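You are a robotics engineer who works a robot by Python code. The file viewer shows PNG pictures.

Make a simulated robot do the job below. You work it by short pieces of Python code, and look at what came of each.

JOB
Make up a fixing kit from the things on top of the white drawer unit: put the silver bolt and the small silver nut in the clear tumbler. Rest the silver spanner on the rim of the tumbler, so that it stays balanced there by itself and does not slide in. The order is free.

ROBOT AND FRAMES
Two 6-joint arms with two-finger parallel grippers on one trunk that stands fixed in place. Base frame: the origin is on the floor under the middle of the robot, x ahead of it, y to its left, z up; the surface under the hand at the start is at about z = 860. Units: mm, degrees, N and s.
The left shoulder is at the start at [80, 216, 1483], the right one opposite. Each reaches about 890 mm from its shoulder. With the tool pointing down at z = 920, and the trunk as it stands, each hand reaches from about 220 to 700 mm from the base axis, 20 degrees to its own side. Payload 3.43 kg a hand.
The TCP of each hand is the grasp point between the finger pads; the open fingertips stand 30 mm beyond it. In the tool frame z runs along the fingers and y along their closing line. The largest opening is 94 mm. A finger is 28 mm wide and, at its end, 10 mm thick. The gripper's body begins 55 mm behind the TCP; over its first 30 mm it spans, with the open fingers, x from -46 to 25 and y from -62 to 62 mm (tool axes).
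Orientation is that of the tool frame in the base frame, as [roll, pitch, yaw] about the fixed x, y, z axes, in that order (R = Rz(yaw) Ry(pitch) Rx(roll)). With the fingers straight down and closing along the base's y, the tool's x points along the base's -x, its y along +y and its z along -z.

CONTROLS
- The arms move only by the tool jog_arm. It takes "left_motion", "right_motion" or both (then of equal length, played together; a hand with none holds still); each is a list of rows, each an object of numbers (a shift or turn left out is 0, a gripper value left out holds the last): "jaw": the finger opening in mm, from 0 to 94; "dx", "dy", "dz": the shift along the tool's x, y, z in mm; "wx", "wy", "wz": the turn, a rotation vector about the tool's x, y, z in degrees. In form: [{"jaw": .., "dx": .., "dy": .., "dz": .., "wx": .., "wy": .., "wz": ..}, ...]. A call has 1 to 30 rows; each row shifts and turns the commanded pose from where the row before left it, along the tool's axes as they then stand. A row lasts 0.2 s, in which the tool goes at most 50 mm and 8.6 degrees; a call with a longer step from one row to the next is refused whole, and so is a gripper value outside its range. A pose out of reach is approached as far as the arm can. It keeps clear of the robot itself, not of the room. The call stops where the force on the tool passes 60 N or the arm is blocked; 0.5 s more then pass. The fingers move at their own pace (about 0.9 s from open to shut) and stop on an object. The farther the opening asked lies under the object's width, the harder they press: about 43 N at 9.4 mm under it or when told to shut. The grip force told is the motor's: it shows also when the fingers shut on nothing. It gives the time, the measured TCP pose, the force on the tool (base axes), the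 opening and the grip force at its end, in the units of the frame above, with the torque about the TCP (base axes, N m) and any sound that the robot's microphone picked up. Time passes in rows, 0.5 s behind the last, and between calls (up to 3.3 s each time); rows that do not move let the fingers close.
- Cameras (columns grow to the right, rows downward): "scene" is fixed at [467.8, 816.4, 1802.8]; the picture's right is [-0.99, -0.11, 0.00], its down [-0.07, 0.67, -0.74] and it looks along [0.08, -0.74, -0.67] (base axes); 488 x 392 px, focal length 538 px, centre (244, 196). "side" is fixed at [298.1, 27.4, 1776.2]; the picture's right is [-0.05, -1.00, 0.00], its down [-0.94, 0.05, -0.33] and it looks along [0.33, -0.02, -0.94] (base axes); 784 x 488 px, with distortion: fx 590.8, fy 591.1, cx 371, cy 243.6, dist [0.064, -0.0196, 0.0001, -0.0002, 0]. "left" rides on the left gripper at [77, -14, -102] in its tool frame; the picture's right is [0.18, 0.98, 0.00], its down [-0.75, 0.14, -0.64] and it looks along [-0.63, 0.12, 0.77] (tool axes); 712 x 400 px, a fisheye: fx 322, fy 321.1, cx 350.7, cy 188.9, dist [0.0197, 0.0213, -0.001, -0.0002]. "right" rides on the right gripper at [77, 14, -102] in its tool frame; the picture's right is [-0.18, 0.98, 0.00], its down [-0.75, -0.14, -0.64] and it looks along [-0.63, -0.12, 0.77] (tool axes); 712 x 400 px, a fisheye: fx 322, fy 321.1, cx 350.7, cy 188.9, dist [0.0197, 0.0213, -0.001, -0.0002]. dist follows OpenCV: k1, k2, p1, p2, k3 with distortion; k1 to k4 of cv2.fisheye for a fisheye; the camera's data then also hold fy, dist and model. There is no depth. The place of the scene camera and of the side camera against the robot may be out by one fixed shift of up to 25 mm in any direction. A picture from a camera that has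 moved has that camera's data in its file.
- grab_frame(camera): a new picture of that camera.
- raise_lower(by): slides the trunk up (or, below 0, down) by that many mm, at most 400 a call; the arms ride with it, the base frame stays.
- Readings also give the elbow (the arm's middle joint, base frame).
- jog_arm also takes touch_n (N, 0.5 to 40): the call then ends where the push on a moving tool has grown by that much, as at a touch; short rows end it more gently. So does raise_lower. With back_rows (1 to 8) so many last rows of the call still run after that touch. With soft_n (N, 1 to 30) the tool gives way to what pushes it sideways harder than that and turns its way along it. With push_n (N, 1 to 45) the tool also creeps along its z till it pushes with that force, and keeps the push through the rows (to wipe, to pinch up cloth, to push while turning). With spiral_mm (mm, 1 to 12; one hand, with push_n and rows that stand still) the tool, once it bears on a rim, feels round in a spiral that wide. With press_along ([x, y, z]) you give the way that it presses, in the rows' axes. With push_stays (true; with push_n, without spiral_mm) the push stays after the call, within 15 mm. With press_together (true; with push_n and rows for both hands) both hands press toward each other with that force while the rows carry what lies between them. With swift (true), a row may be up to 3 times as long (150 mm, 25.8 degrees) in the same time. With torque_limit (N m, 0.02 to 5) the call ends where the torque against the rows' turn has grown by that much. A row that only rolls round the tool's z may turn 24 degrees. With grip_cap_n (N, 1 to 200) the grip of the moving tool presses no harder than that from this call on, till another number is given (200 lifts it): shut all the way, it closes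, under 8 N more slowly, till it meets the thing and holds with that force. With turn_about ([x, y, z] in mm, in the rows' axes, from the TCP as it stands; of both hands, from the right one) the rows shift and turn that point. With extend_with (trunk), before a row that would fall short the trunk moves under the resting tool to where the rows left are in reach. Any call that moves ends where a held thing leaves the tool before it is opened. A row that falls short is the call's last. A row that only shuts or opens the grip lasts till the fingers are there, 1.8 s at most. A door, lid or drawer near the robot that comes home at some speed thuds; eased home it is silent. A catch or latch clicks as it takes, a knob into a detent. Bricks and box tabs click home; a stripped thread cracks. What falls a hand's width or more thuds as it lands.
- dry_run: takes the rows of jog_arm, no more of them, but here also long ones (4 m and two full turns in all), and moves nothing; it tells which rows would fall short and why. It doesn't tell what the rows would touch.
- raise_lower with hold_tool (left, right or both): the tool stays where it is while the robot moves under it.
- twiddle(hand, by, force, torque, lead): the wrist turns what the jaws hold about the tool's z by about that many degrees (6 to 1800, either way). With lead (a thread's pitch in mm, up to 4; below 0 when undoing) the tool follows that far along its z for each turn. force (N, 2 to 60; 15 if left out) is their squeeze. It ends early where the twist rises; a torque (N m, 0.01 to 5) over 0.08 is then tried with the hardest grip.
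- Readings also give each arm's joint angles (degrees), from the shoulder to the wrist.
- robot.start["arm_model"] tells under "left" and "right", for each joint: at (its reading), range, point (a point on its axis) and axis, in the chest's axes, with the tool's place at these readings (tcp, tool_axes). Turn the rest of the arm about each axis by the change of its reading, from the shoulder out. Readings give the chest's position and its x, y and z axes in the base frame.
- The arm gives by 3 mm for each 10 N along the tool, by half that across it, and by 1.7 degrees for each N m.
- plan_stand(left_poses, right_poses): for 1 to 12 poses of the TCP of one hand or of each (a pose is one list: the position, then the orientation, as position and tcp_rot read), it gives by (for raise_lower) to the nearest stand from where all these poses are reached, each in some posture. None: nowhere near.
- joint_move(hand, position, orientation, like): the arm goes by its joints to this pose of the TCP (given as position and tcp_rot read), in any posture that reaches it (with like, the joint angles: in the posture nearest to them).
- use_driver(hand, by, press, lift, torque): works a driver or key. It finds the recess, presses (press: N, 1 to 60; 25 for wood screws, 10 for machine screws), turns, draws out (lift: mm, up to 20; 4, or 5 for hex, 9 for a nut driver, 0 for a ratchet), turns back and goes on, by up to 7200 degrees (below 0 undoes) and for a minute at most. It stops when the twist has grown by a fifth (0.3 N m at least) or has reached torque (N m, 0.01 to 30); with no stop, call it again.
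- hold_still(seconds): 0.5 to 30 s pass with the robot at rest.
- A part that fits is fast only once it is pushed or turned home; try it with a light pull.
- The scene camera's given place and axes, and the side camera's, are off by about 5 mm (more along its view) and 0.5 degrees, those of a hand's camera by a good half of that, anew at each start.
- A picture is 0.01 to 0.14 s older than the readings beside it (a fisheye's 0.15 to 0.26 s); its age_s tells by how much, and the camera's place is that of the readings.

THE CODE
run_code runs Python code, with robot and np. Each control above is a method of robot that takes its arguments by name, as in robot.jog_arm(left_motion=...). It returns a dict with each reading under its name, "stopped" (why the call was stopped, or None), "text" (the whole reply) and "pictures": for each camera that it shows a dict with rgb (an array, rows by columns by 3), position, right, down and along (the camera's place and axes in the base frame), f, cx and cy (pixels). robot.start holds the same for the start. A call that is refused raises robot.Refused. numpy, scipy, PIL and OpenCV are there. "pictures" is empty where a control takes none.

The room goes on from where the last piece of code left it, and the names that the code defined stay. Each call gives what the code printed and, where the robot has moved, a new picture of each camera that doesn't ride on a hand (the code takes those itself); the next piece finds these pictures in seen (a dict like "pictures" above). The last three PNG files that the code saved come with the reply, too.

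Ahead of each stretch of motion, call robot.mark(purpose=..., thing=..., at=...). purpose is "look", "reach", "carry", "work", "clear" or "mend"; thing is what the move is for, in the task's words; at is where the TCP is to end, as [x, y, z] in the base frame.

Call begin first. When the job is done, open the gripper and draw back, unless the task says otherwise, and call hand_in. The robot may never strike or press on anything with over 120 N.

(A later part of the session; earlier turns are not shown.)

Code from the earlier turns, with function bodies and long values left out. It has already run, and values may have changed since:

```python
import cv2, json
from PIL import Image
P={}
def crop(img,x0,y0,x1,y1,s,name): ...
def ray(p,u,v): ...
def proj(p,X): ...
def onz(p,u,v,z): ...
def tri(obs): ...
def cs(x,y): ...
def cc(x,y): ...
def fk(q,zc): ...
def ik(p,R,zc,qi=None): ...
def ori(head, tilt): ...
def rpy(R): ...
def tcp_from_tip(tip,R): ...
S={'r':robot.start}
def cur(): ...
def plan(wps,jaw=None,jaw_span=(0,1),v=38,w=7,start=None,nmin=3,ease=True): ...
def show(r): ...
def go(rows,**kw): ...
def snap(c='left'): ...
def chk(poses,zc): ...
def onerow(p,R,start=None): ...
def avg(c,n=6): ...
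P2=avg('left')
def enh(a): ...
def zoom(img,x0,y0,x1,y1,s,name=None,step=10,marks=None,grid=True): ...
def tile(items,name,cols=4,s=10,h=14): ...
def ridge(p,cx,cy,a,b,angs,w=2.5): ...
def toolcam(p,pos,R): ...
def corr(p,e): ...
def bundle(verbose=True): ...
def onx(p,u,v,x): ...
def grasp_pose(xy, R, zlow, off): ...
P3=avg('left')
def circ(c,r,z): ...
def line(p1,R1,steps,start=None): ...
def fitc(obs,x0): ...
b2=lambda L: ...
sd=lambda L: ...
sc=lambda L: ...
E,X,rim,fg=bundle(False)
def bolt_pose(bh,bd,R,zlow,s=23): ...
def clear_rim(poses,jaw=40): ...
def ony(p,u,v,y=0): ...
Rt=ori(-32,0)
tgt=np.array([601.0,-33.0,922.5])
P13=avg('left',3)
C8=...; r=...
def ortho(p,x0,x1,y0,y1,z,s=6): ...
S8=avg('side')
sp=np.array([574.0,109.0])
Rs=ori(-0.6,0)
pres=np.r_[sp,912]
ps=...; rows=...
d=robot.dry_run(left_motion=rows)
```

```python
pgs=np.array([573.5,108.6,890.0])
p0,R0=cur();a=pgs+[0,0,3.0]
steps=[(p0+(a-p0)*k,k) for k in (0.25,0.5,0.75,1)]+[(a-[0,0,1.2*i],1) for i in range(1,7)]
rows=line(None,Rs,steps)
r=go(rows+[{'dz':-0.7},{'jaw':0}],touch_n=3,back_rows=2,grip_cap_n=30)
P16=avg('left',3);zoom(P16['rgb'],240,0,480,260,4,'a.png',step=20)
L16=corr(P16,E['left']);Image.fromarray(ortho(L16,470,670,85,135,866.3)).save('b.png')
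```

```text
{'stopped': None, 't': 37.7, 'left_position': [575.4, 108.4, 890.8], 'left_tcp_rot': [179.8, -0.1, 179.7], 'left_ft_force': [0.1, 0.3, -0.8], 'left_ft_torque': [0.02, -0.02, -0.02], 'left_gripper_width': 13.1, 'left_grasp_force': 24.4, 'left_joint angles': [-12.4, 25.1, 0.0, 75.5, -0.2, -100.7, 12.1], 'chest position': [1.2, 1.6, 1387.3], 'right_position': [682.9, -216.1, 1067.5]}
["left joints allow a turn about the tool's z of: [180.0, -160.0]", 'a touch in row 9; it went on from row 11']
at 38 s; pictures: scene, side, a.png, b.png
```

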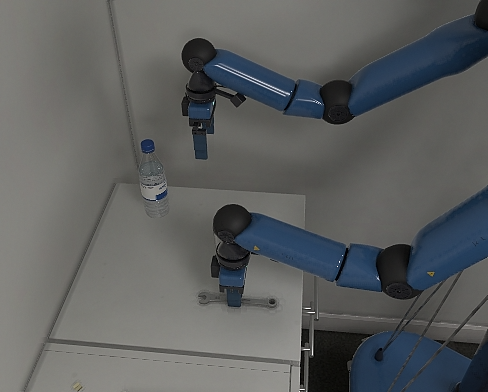

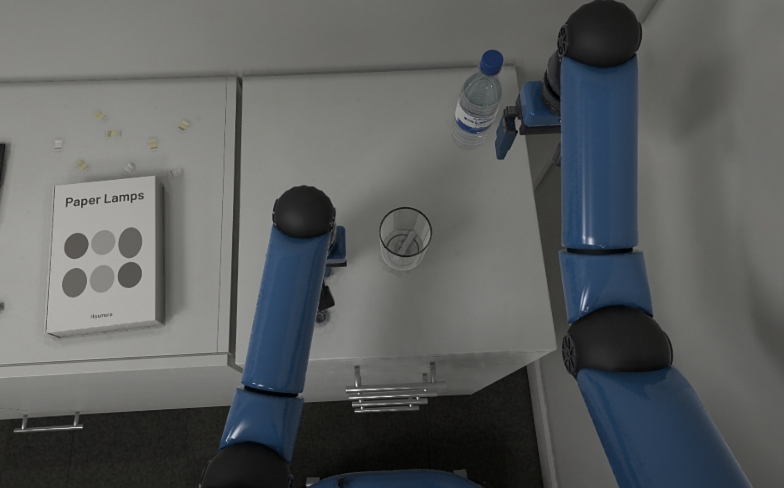

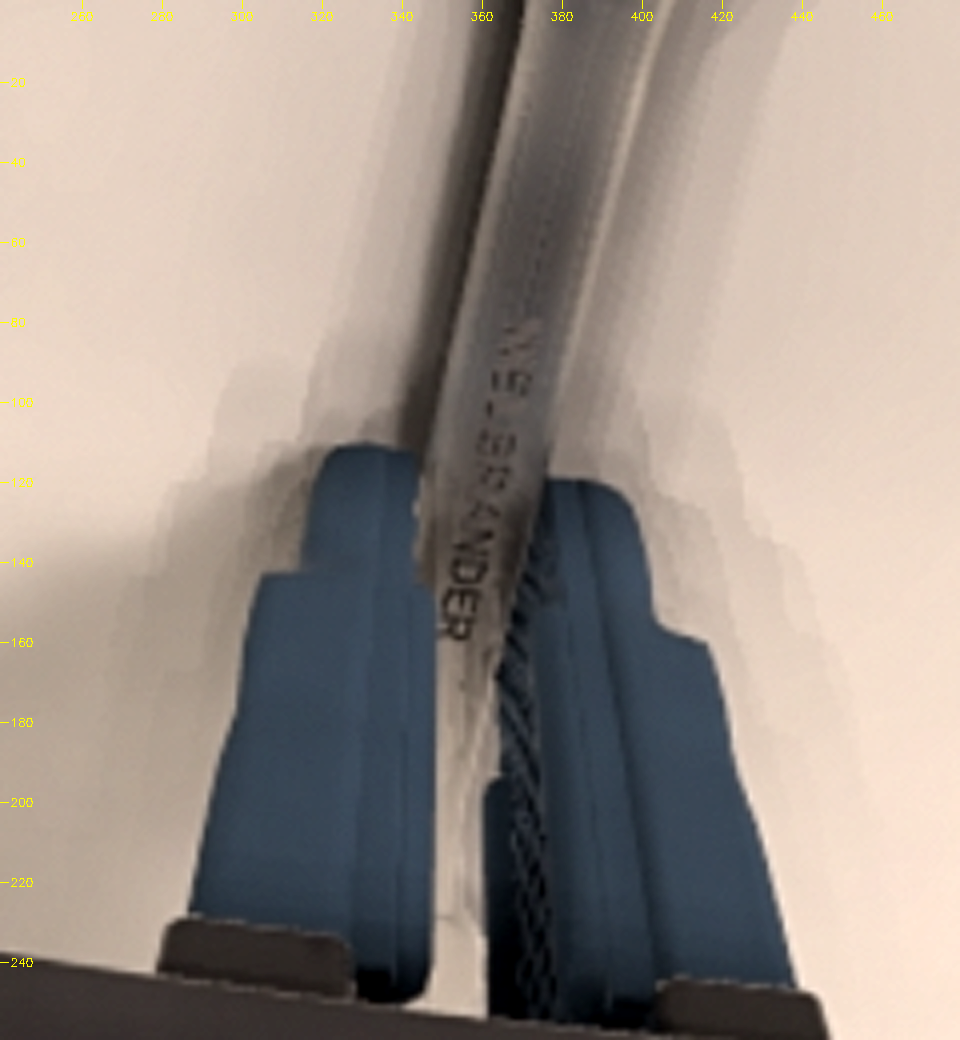

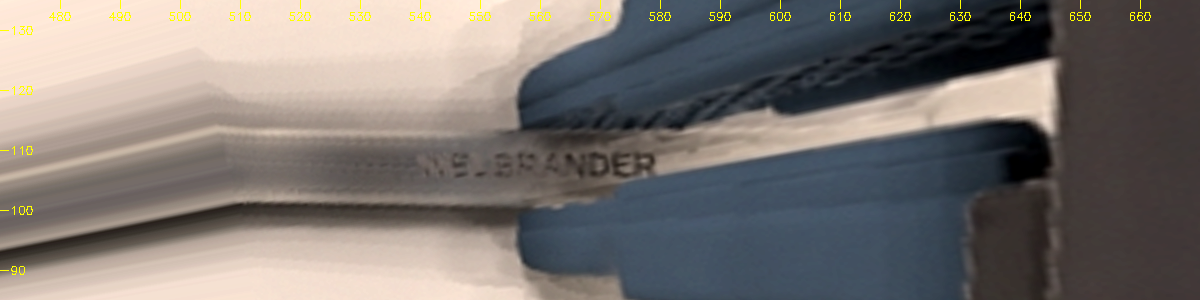

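```python
T=np.array([598.6,-30.3])
p0,R0=cur()
rows,ps=plan([(p0+[0,-1,35],Rs),([584,86,980],Rs),([596,25,1004],Rs),(np.r_[T,995],Rs)],v=30)
chk(ps,1387.3);print(clear_rim(ps,14))
d=robot.dry_run(left_motion=rows);print(len(rows),d['text'])
robot.mark(purpose='carry',thing='silver spanner',at=[599,-30,981])
if 'every row' in d['text']:
    go(rows)
    P17=avg('left');pos17,Rr17=cur();L17=corr(P17,E['left'])
    mk=np.vstack([proj(L17,circ(T,38.4,950.5))])
    zoom(P17['rgb'],240,0,480,260,4,'a.png',step=20,marks=mk)
    C10=avg('scene');zoom(C10['rgb'],175,170,285,275,9,'b.png')
```

```text
([575.0, 108.0, 891.0], [-12.4, 25.3, 0.0, 74.9, -0.2, -100.4, 12.1], 0.0)
([575.0, 108.0, 900.0], [-12.4, 25.4, 0.0, 76.4, -0.1, -101.9, 12.0], 0.0)
([575.0, 108.0, 921.0], [-12.4, 25.8, 0.0, 79.5, -0.0, -105.3, 11.9], 0.0)
([577.0, 103.0, 949.0], [-12.9, 27.2, 0.0, 82.4, 0.0, -109.6, 12.3], 0.0)
([582.0, 90.0, 975.0], [-14.1, 29.5, 0.0, 83.3, 0.0, -112.8, 13.5], 0.0)
([588.0, 73.0, 990.0], [-15.9, 31.8, 0.0, 82.2, 0.0, -114.1, 15.3], 0.0)
([593.0, 45.0, 1001.0], [-18.5, 34.6, 0.0, 79.5, 0.0, -114.1, 17.9], 0.0)
([597.0, 17.0, 1004.0], [-21.1, 36.8, 0.0, 76.1, 0.0, -112.9, 20.5], 0.0)
([598.0, -7.0, 1001.0], [-23.4, 38.5, 0.0, 72.5, 0.0, -111.1, 22.8], 0.0)
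([599.0, -23.0, 997.0], [-24.9, 39.6, 0.0, 69.8, 0.0, -109.4, 24.3], 0.0)
([599.0, -30.0, 995.0], [-25.5, 40.0, 0.0, 68.5, 0.0, -108.6, 24.9], 0.0)
[41.0, 41.0, 47.0, 64.0, 60.0, 43.0, 25.0, 24.0, 22.0, 17.0, 18.0]
10 every row is in reach
{'stopped': None, 't': 40.2, 'left_position': [597.7, -32.3, 994.9], 'left_tcp_rot': [-179.7, 0.0, 179.2], 'left_ft_force': [-0.7, -0.3, -1.0], 'left_ft_torque': [0.02, 0.01, 0.03], 'left_gripper_width': 13.1, 'left_grasp_force': 24.7, 'left_joint angles': [-25.4, 39.9, 0.0, 68.9, 0.3, -108.7, 24.7], 'chest position': [1.3, 1.4, 1387.3], 'right_position': [682.9, -216.3, 1067.3]}
["left joints allow a turn about the tool's z of: [190.0, -140.0]"]
at 40 s; pictures: scene, side, a.png, b.png
```

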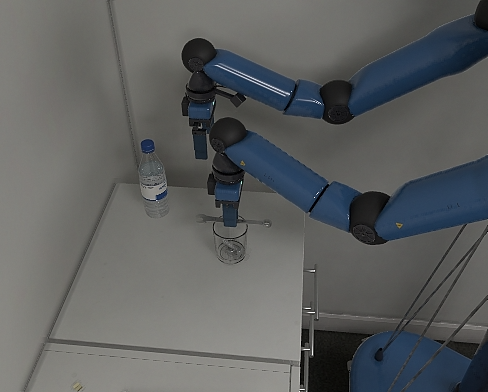

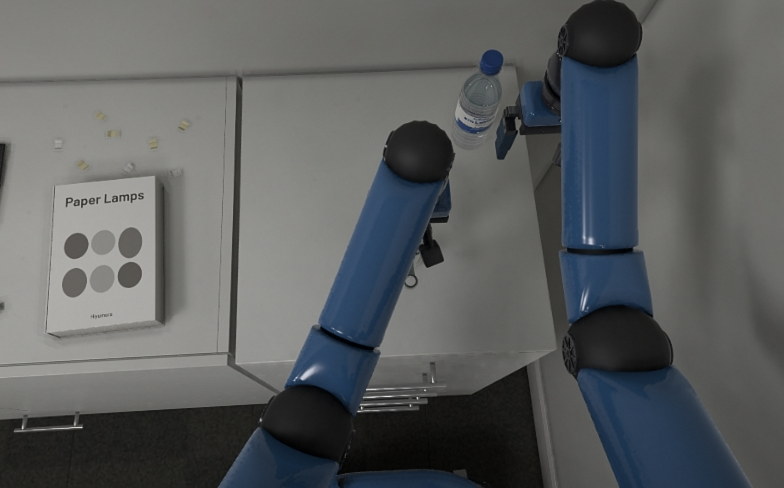

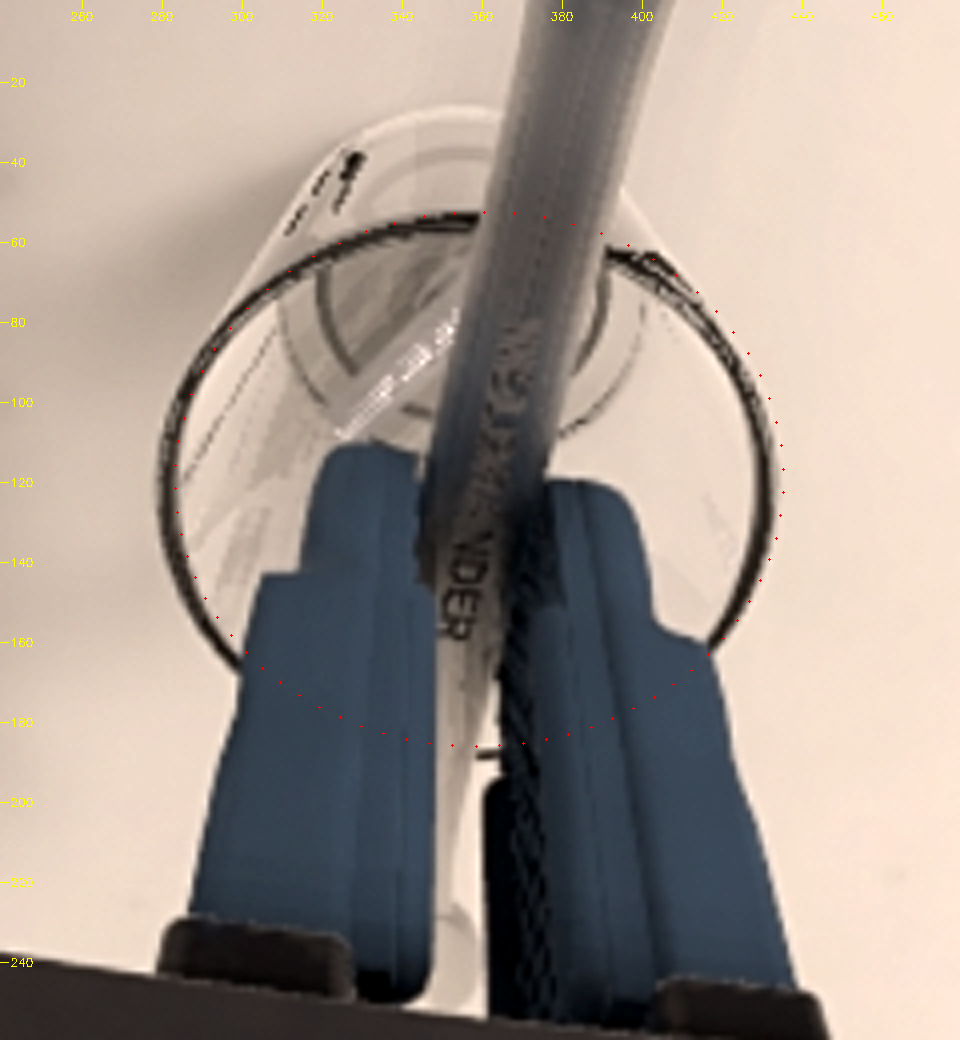

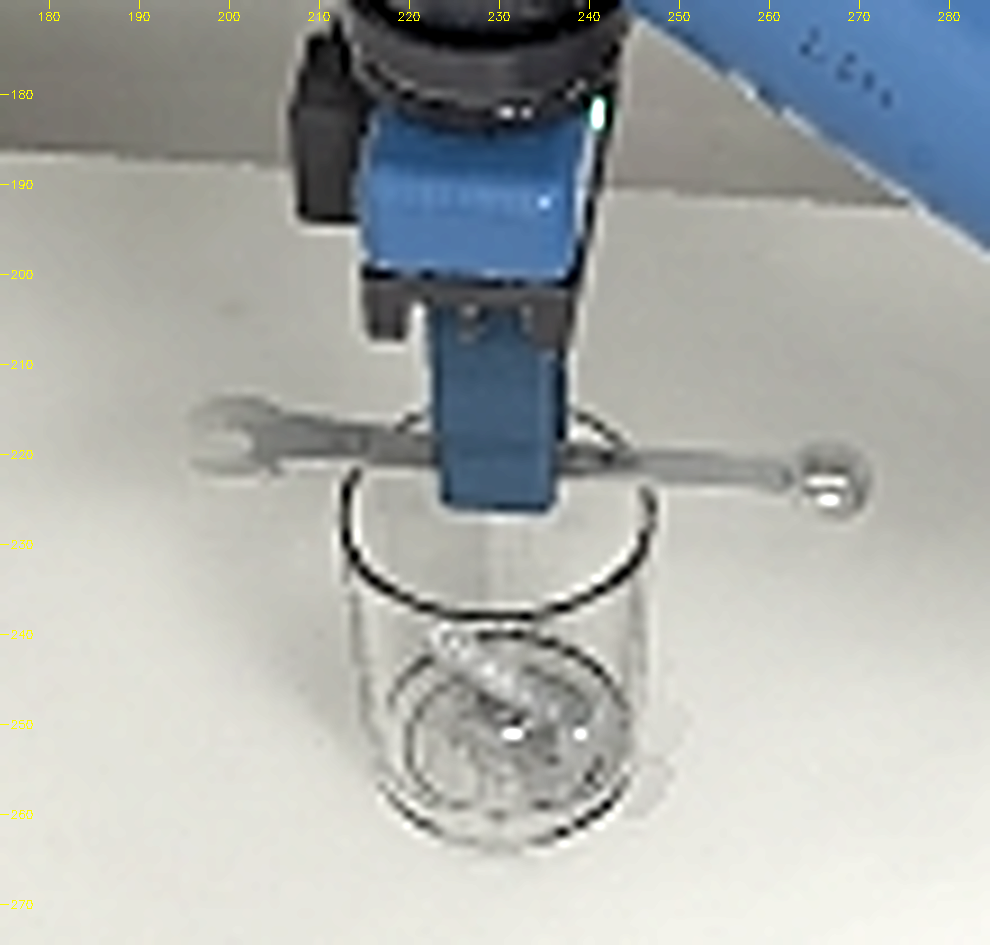

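```python
p0,R0=cur();a=np.array([598.8,-32.0,984.5])
steps=[(p0+(a-p0)*k,k) for k in (0.35,0.7,1)]+[(a-[0,0,1.0*i],1) for i in range(1,11)]
rows=line(None,Rs,steps)
r=go(rows,touch_n=2)
P18=avg('left',3);L18=corr(P18,E['left'])
zoom(P18['rgb'],240,0,480,260,4,'a.png',step=20,marks=proj(L18,circ(T,38.4,950.5)))
C11=avg('scene');zoom(C11['rgb'],175,170,285,275,9,'b.png')
```

```text
{'stopped': "stopped in row 8 (left hand): the force on the tool changed by as much as was asked; the commanded pose now lies on the row's line, as far along as the tool got", 't': 42.3, 'left_position': [600.1, -30.3, 980.7], 'left_tcp_rot': [179.8, -0.3, 179.2], 'left_ft_force': [-0.1, -0.6, -1.4], 'left_ft_torque': [0.01, 0.01, -0.03], 'left_gripper_width': 13.1, 'left_grasp_force': 24.6, 'left_joint angles': [-25.4, 39.7, 0.0, 66.9, -0.1, -106.9, 24.6], 'chest position': [1.6, 1.5, 1387.3], 'right_position': [683.1, -216.2, 1067.2]}
["left joints allow a turn about the tool's z of: [190.0, -140.0]", "stopped in row 8 (left hand): the force on the tool changed by as much as was asked; the commanded pose now lies on the row's line, as far along as the tool got"]
at 42 s; pictures: scene, side, a.png, b.png
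```

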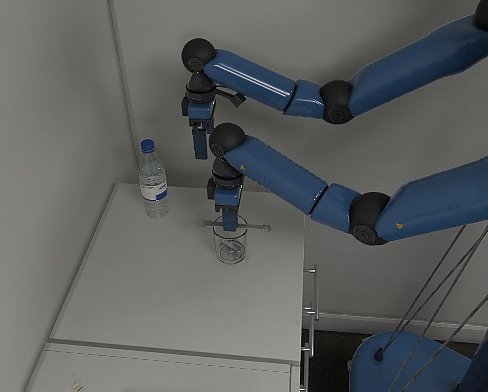

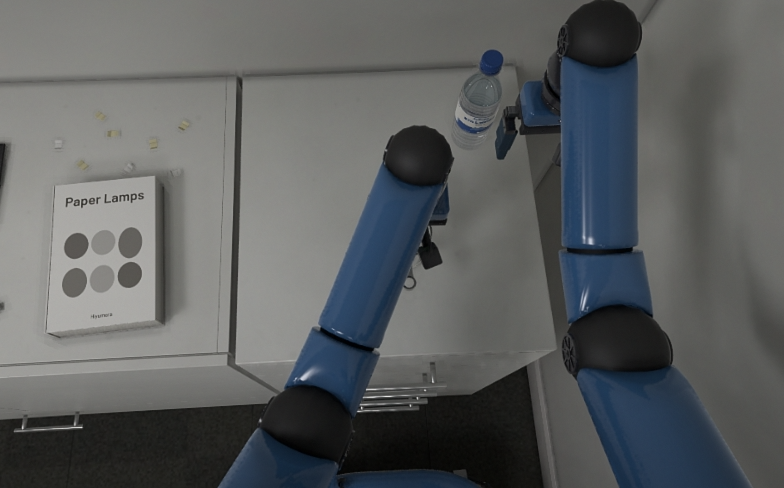

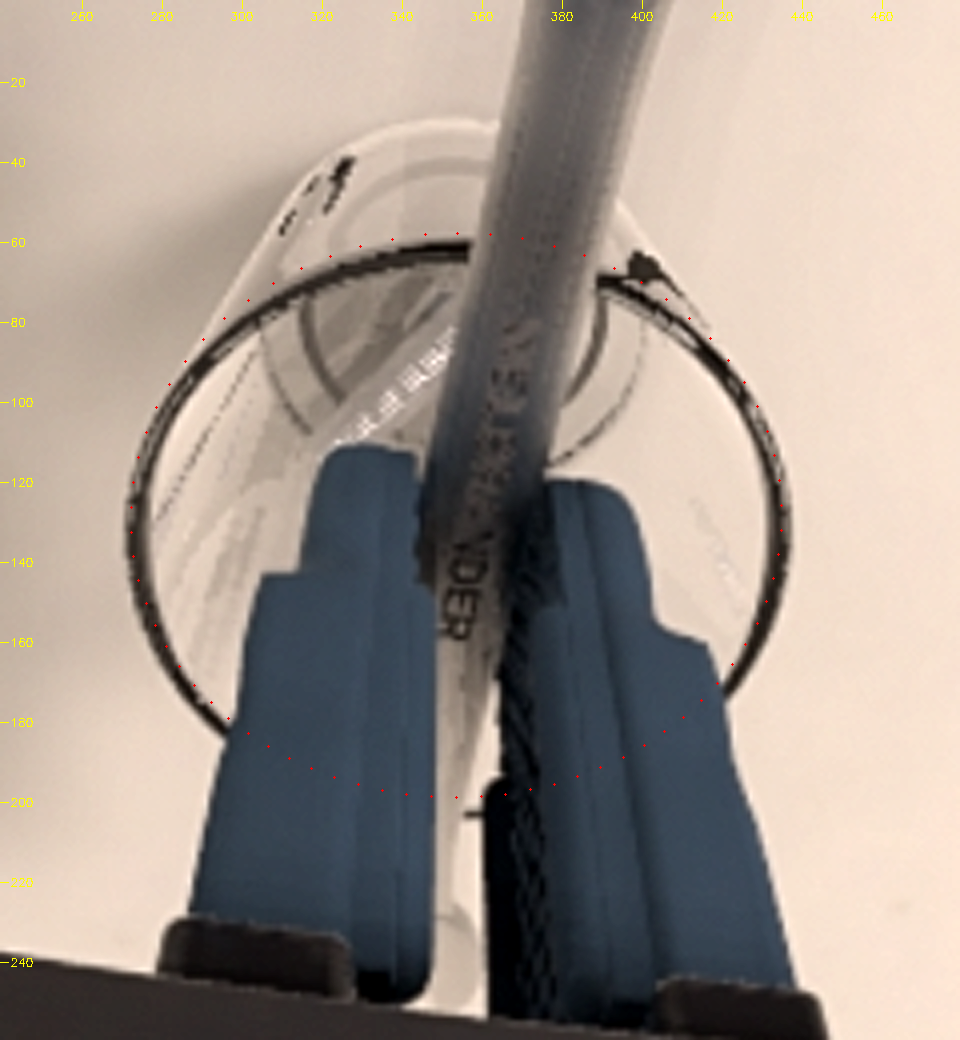

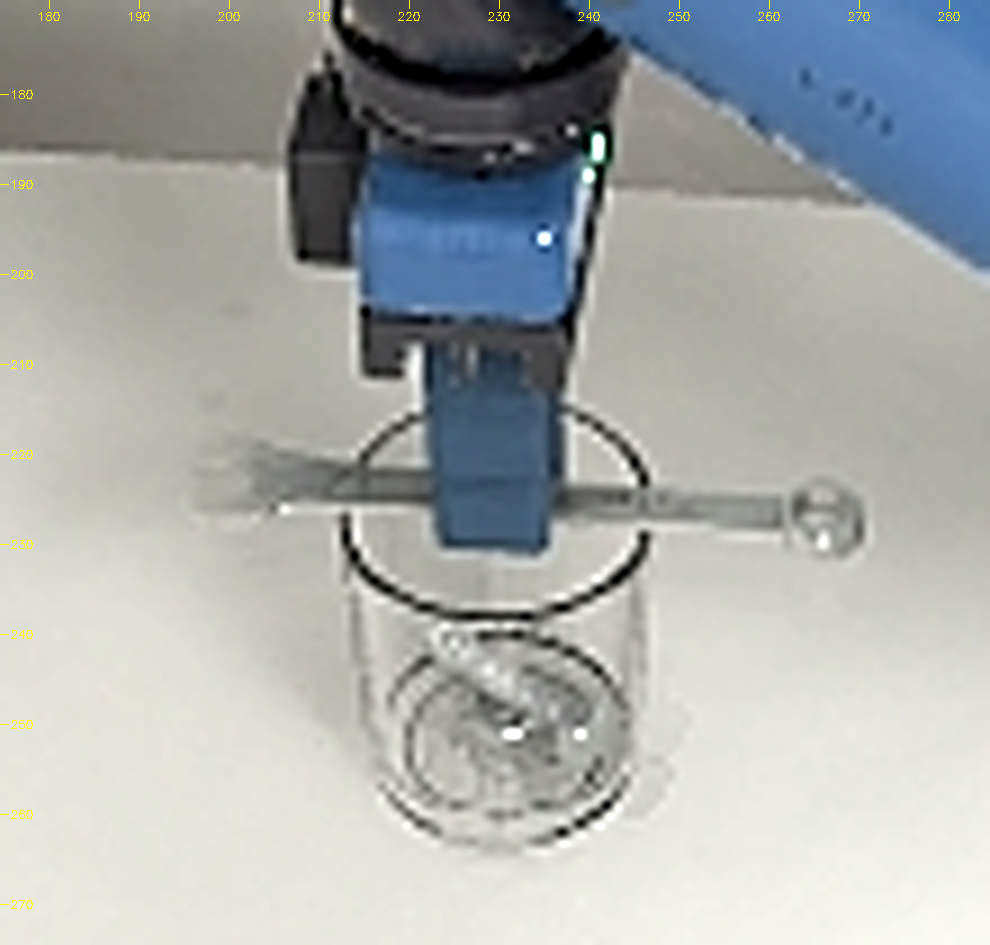

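```python
p0,R0=cur()
end=np.array([650,170,1045.])
rows,ps=plan([(p0+[0,0,14],Rs),(p0+[2,1,34],Rs),([618,35,1032],ori(-0.6,2)),(end,ori(0,2))],v=30)
for i,(p,R) in enumerate(ps[1:]):
    if p[2]>1015: rows[i+1]['jaw']=94;break
rows=[{'jaw':27},{},{}]+rows
chk(ps,1387.3)
d=robot.dry_run(left_motion=rows);print(len(rows),d['text'])
robot.mark(purpose='clear',thing='silver spanner',at=end.tolist())
if 'every row' in d['text']:
    go(rows)
    S12=avg('side');C12=avg('scene')
    zoom(S12['rgb'],350,160,460,310,7,'a.png');zoom(C12['rgb'],175,180,285,275,9,'b.png')
```

```text
([600.0, -30.0, 981.0], [-25.4, 40.0, 0.0, 65.9, -0.1, -106.3, 24.6], 0.0)
([600.0, -30.0, 989.0], [-25.4, 40.1, 0.0, 67.3, -0.0, -107.5, 24.8], 0.0)
([601.0, -30.0, 1010.0], [-25.3, 41.1, 0.0, 69.4, 0.0, -110.5, 24.7], 0.0)
([606.0, -18.0, 1023.0], [-24.1, 41.3, 0.0, 71.3, -0.2, -112.2, 23.4], 0.0)
([613.0, 14.0, 1029.0], [-21.0, 40.0, 0.0, 74.9, -0.6, -113.4, 20.2], 0.0)
([620.0, 44.0, 1033.0], [-18.0, 39.4, 0.0, 76.7, -0.7, -114.3, 17.1], 0.0)
([627.0, 71.0, 1037.0], [-15.1, 39.4, 0.0, 77.5, -0.6, -115.0, 14.3], 0.0)
([633.0, 98.0, 1041.0], [-12.3, 39.6, 0.0, 77.8, -0.5, -115.5, 11.6], 0.0)
([640.0, 126.0, 1043.0], [-9.4, 40.0, 0.0, 77.6, -0.3, -115.6, 8.9], 0.0)
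([645.0, 149.0, 1045.0], [-7.0, 40.4, 0.0, 77.1, -0.3, -115.5, 6.7], 0.0)
([649.0, 164.0, 1045.0], [-5.4, 40.7, 0.0, 76.6, -0.2, -115.3, 5.3], 0.0)
([650.0, 170.0, 1045.0], [-4.8, 40.9, 0.0, 76.3, -0.2, -115.2, 4.7], 0.0)
14 left hand would fall short: row 10 (row 10: joint 5 at its end (1 is at the shoulder); short by 19.0 mm and 0.0 degrees; the last pose is in reach with the trunk moved by 50.0 mm; with extend_with the robot looks for a place from which the rows are in reach)
at 42 s; pictures: scene, side
```

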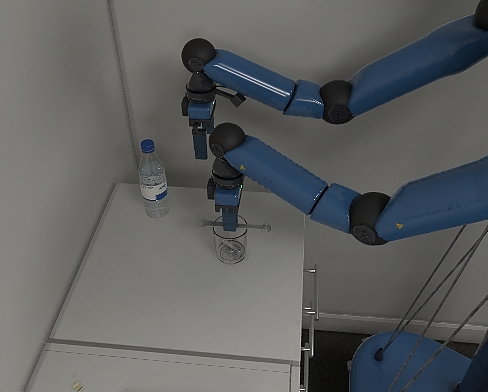

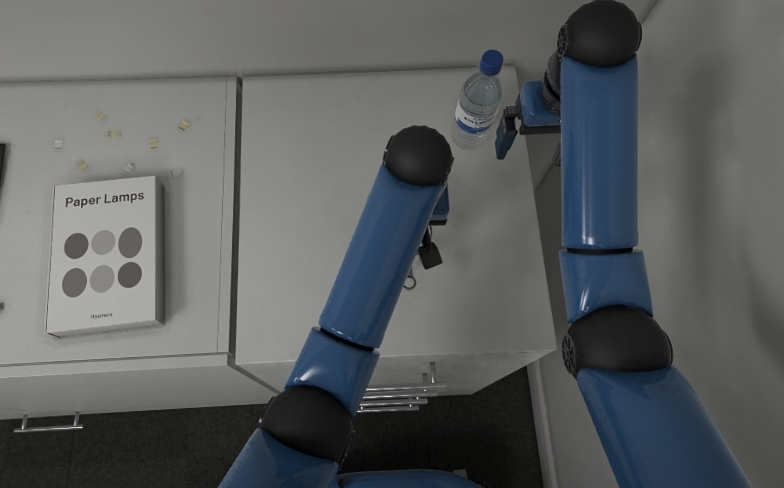

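```python
p0,R0=cur()
end=np.array([660,160,1045.])
rows,ps=plan([(p0+[0,0,14],Rs),(p0+[2,1,34],Rs),([622,35,1032],ori(-0.6,4)),(end,ori(0,6))],v=30)
for i,(p,R) in enumerate(ps[1:]):
    if p[2]>1015: rows[i+1]['jaw']=94;break
rows=[{'jaw':27},{},{}]+rows
d=robot.dry_run(left_motion=rows);print(len(rows),d['text'])
robot.mark(purpose='clear',thing='silver spanner',at=end.tolist())
if 'every row' in d['text']:
    go(rows)
    S12=avg('side');C12=avg('scene')
    zoom(S12['rgb'],350,160,460,310,7,'a.png');zoom(C12['rgb'],175,180,285,275,9,'b.png')
    P19=avg('left');zoom(P19['rgb'],0,0,356,200,4,'c.png',step=20)
```

```text
13 every row is in reach
{'stopped': None, 't': 45.8, 'left_position': [658.4, 160.6, 1044.9], 'left_tcp_rot': [-179.8, 6.1, -179.9], 'left_ft_force': [0.1, 0.6, -0.1], 'left_ft_torque': [-0.01, 0.03, 0.04], 'left_gripper_width': 93.4, 'left_grasp_force': 0.1, 'left_joint angles': [-5.6, 40.0, 0.0, 77.8, -0.5, -111.8, 5.5], 'chest position': [1.1, 1.7, 1387.3], 'right_position': [682.8, -216.1, 1067.5]}
["left joints allow a turn about the tool's z of: [170.0, -160.0]"]
at 46 s; pictures: scene, side, a.png, b.png, c.png
```

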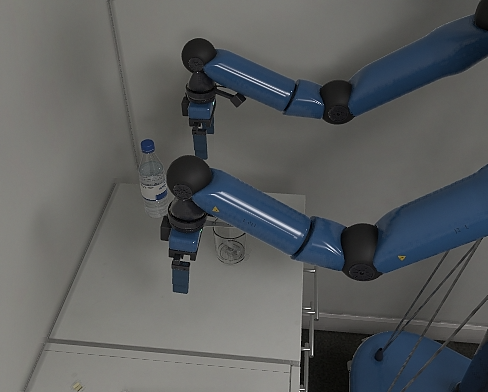

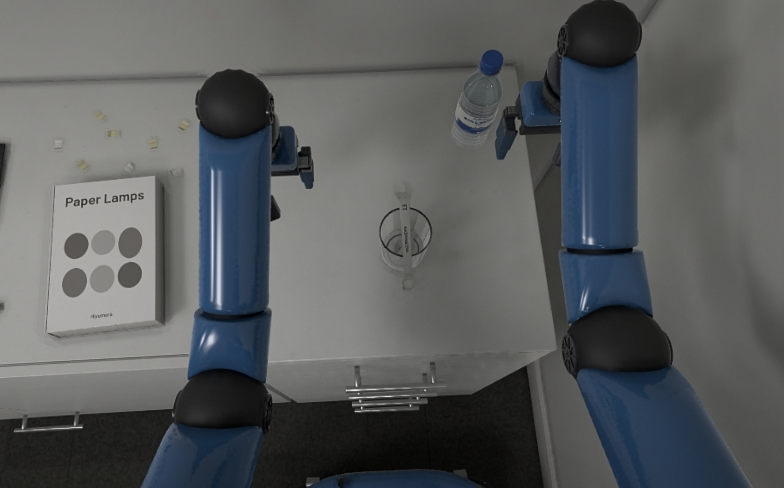

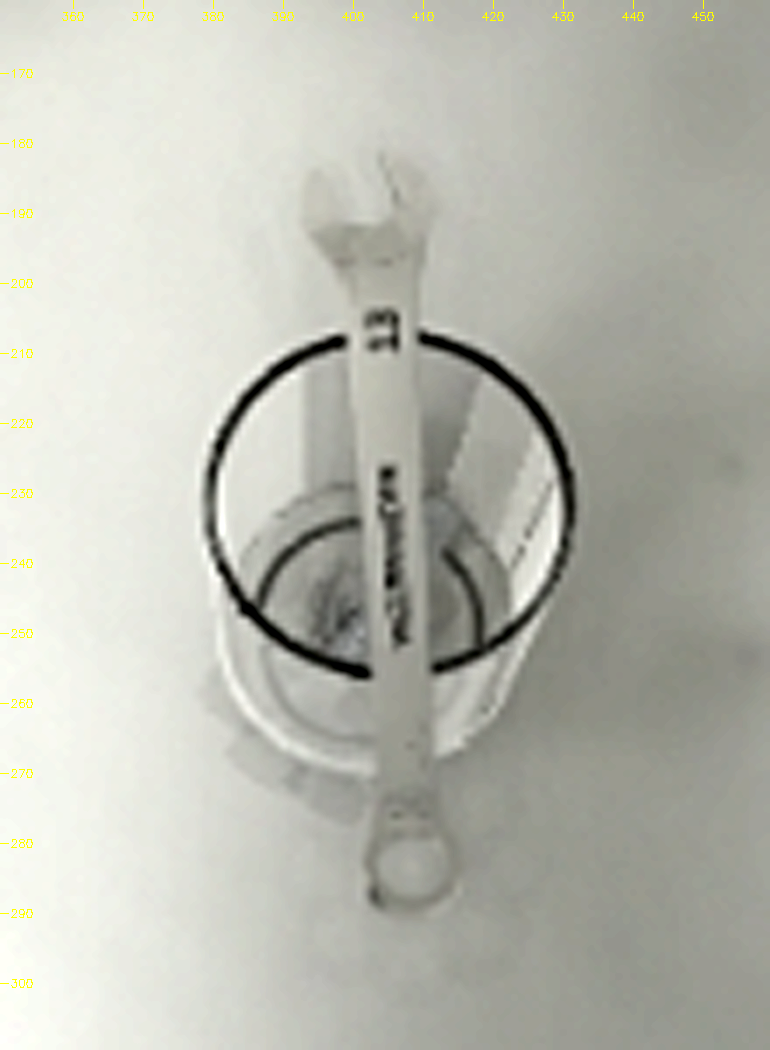

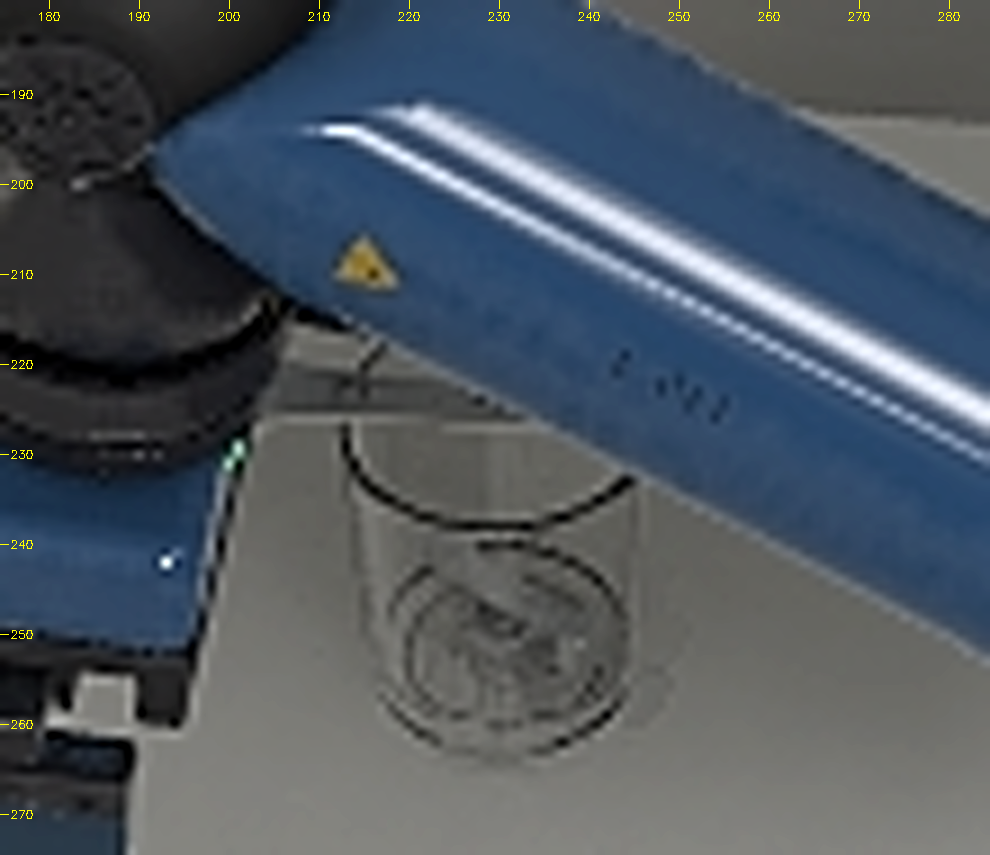

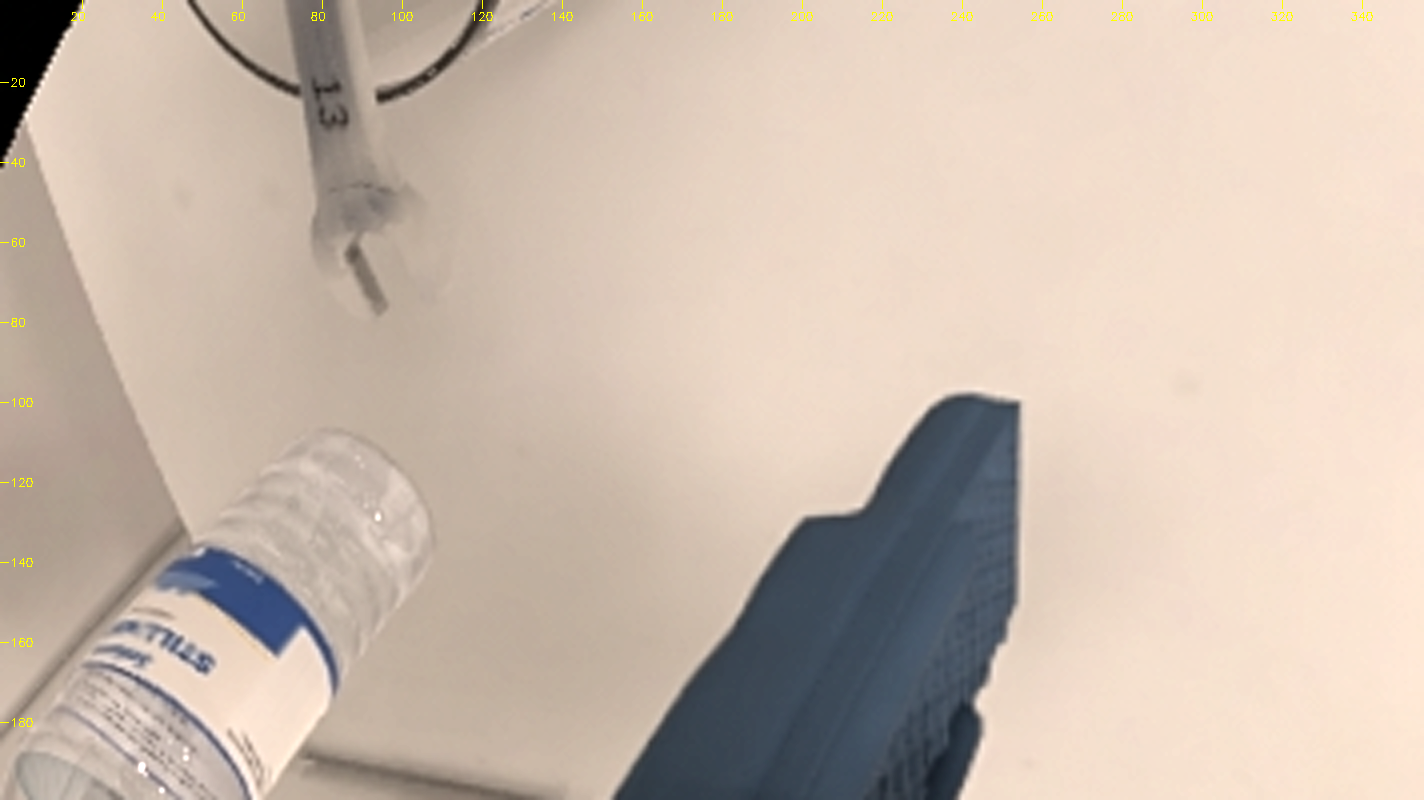

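```python
r=robot.hold_still(seconds=3);S['r']=r;show(r)
S13=avg('side')
g=lambda p,b:p['rgb'][b[1]:b[3],b[0]:b[2]].astype(np.float32).mean(2)
for nm,a,b in [('spanner open end',S12,(385,175,425,215)),('spanner ring end',S12,(392,255,425,298)),('bottle vs start',P['side'],(450,45,505,110))]:
    print(nm,cv2.phaseCorrelate(g(a,b),g(S13,b)))
Image.fromarray(np.hstack([zoom(P['side']['rgb'],350,160,460,310,4),zoom(S12['rgb'],350,160,460,310,4),zoom(S13['rgb'],350,160,460,310,4)])).save('a.png')
```

```text
{'stopped': None, 't': 48.8, 'left_position': [658.4, 160.3, 1044.9], 'left_tcp_rot': [-179.9, 6.1, -179.9], 'left_ft_force': [0.4, 0.7, 0.4], 'left_ft_torque': [0.01, -0.03, 0.0], 'left_gripper_width': 93.4, 'left_grasp_force': 0.2, 'left_joint angles': [-5.7, 40.0, 0.0, 77.9, -0.5, -111.8, 5.6], 'chest position': [1.2, 1.6, 1387.3], 'right_position': [682.8, -216.1, 1067.5]}
spanner open end ((0.022598928753168934, 0.01522696419220182), 1.0049628419801593)
spanner ring end ((0.016965277746908924, 0.4870885057539489), 1.0094634893499774)
bottle vs start ((-0.011725847854030746, -0.03236127896064289), 0.9744846706037168)
at 49 s; pictures: scene, side, a.png
```

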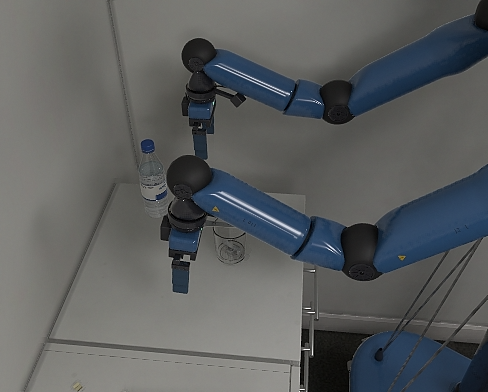

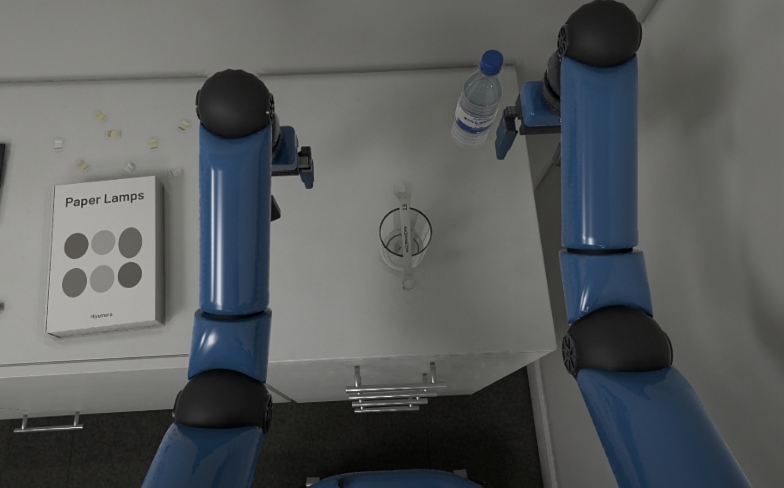

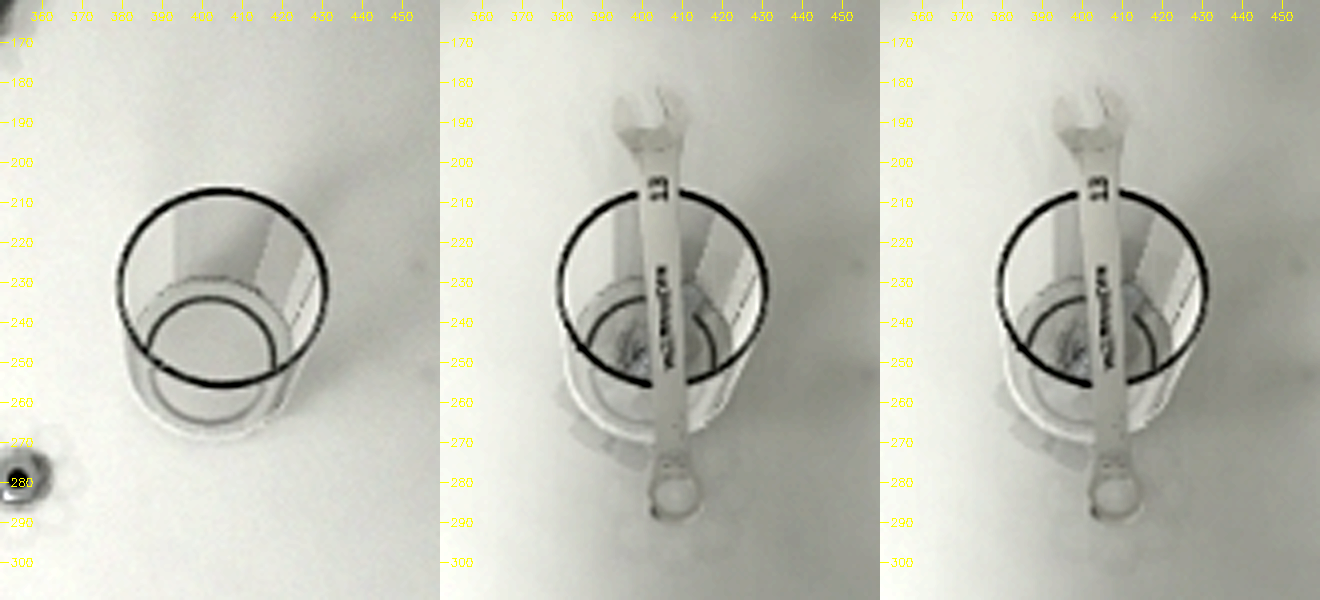

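Request:
hand_in()

```text
Handed in.
```

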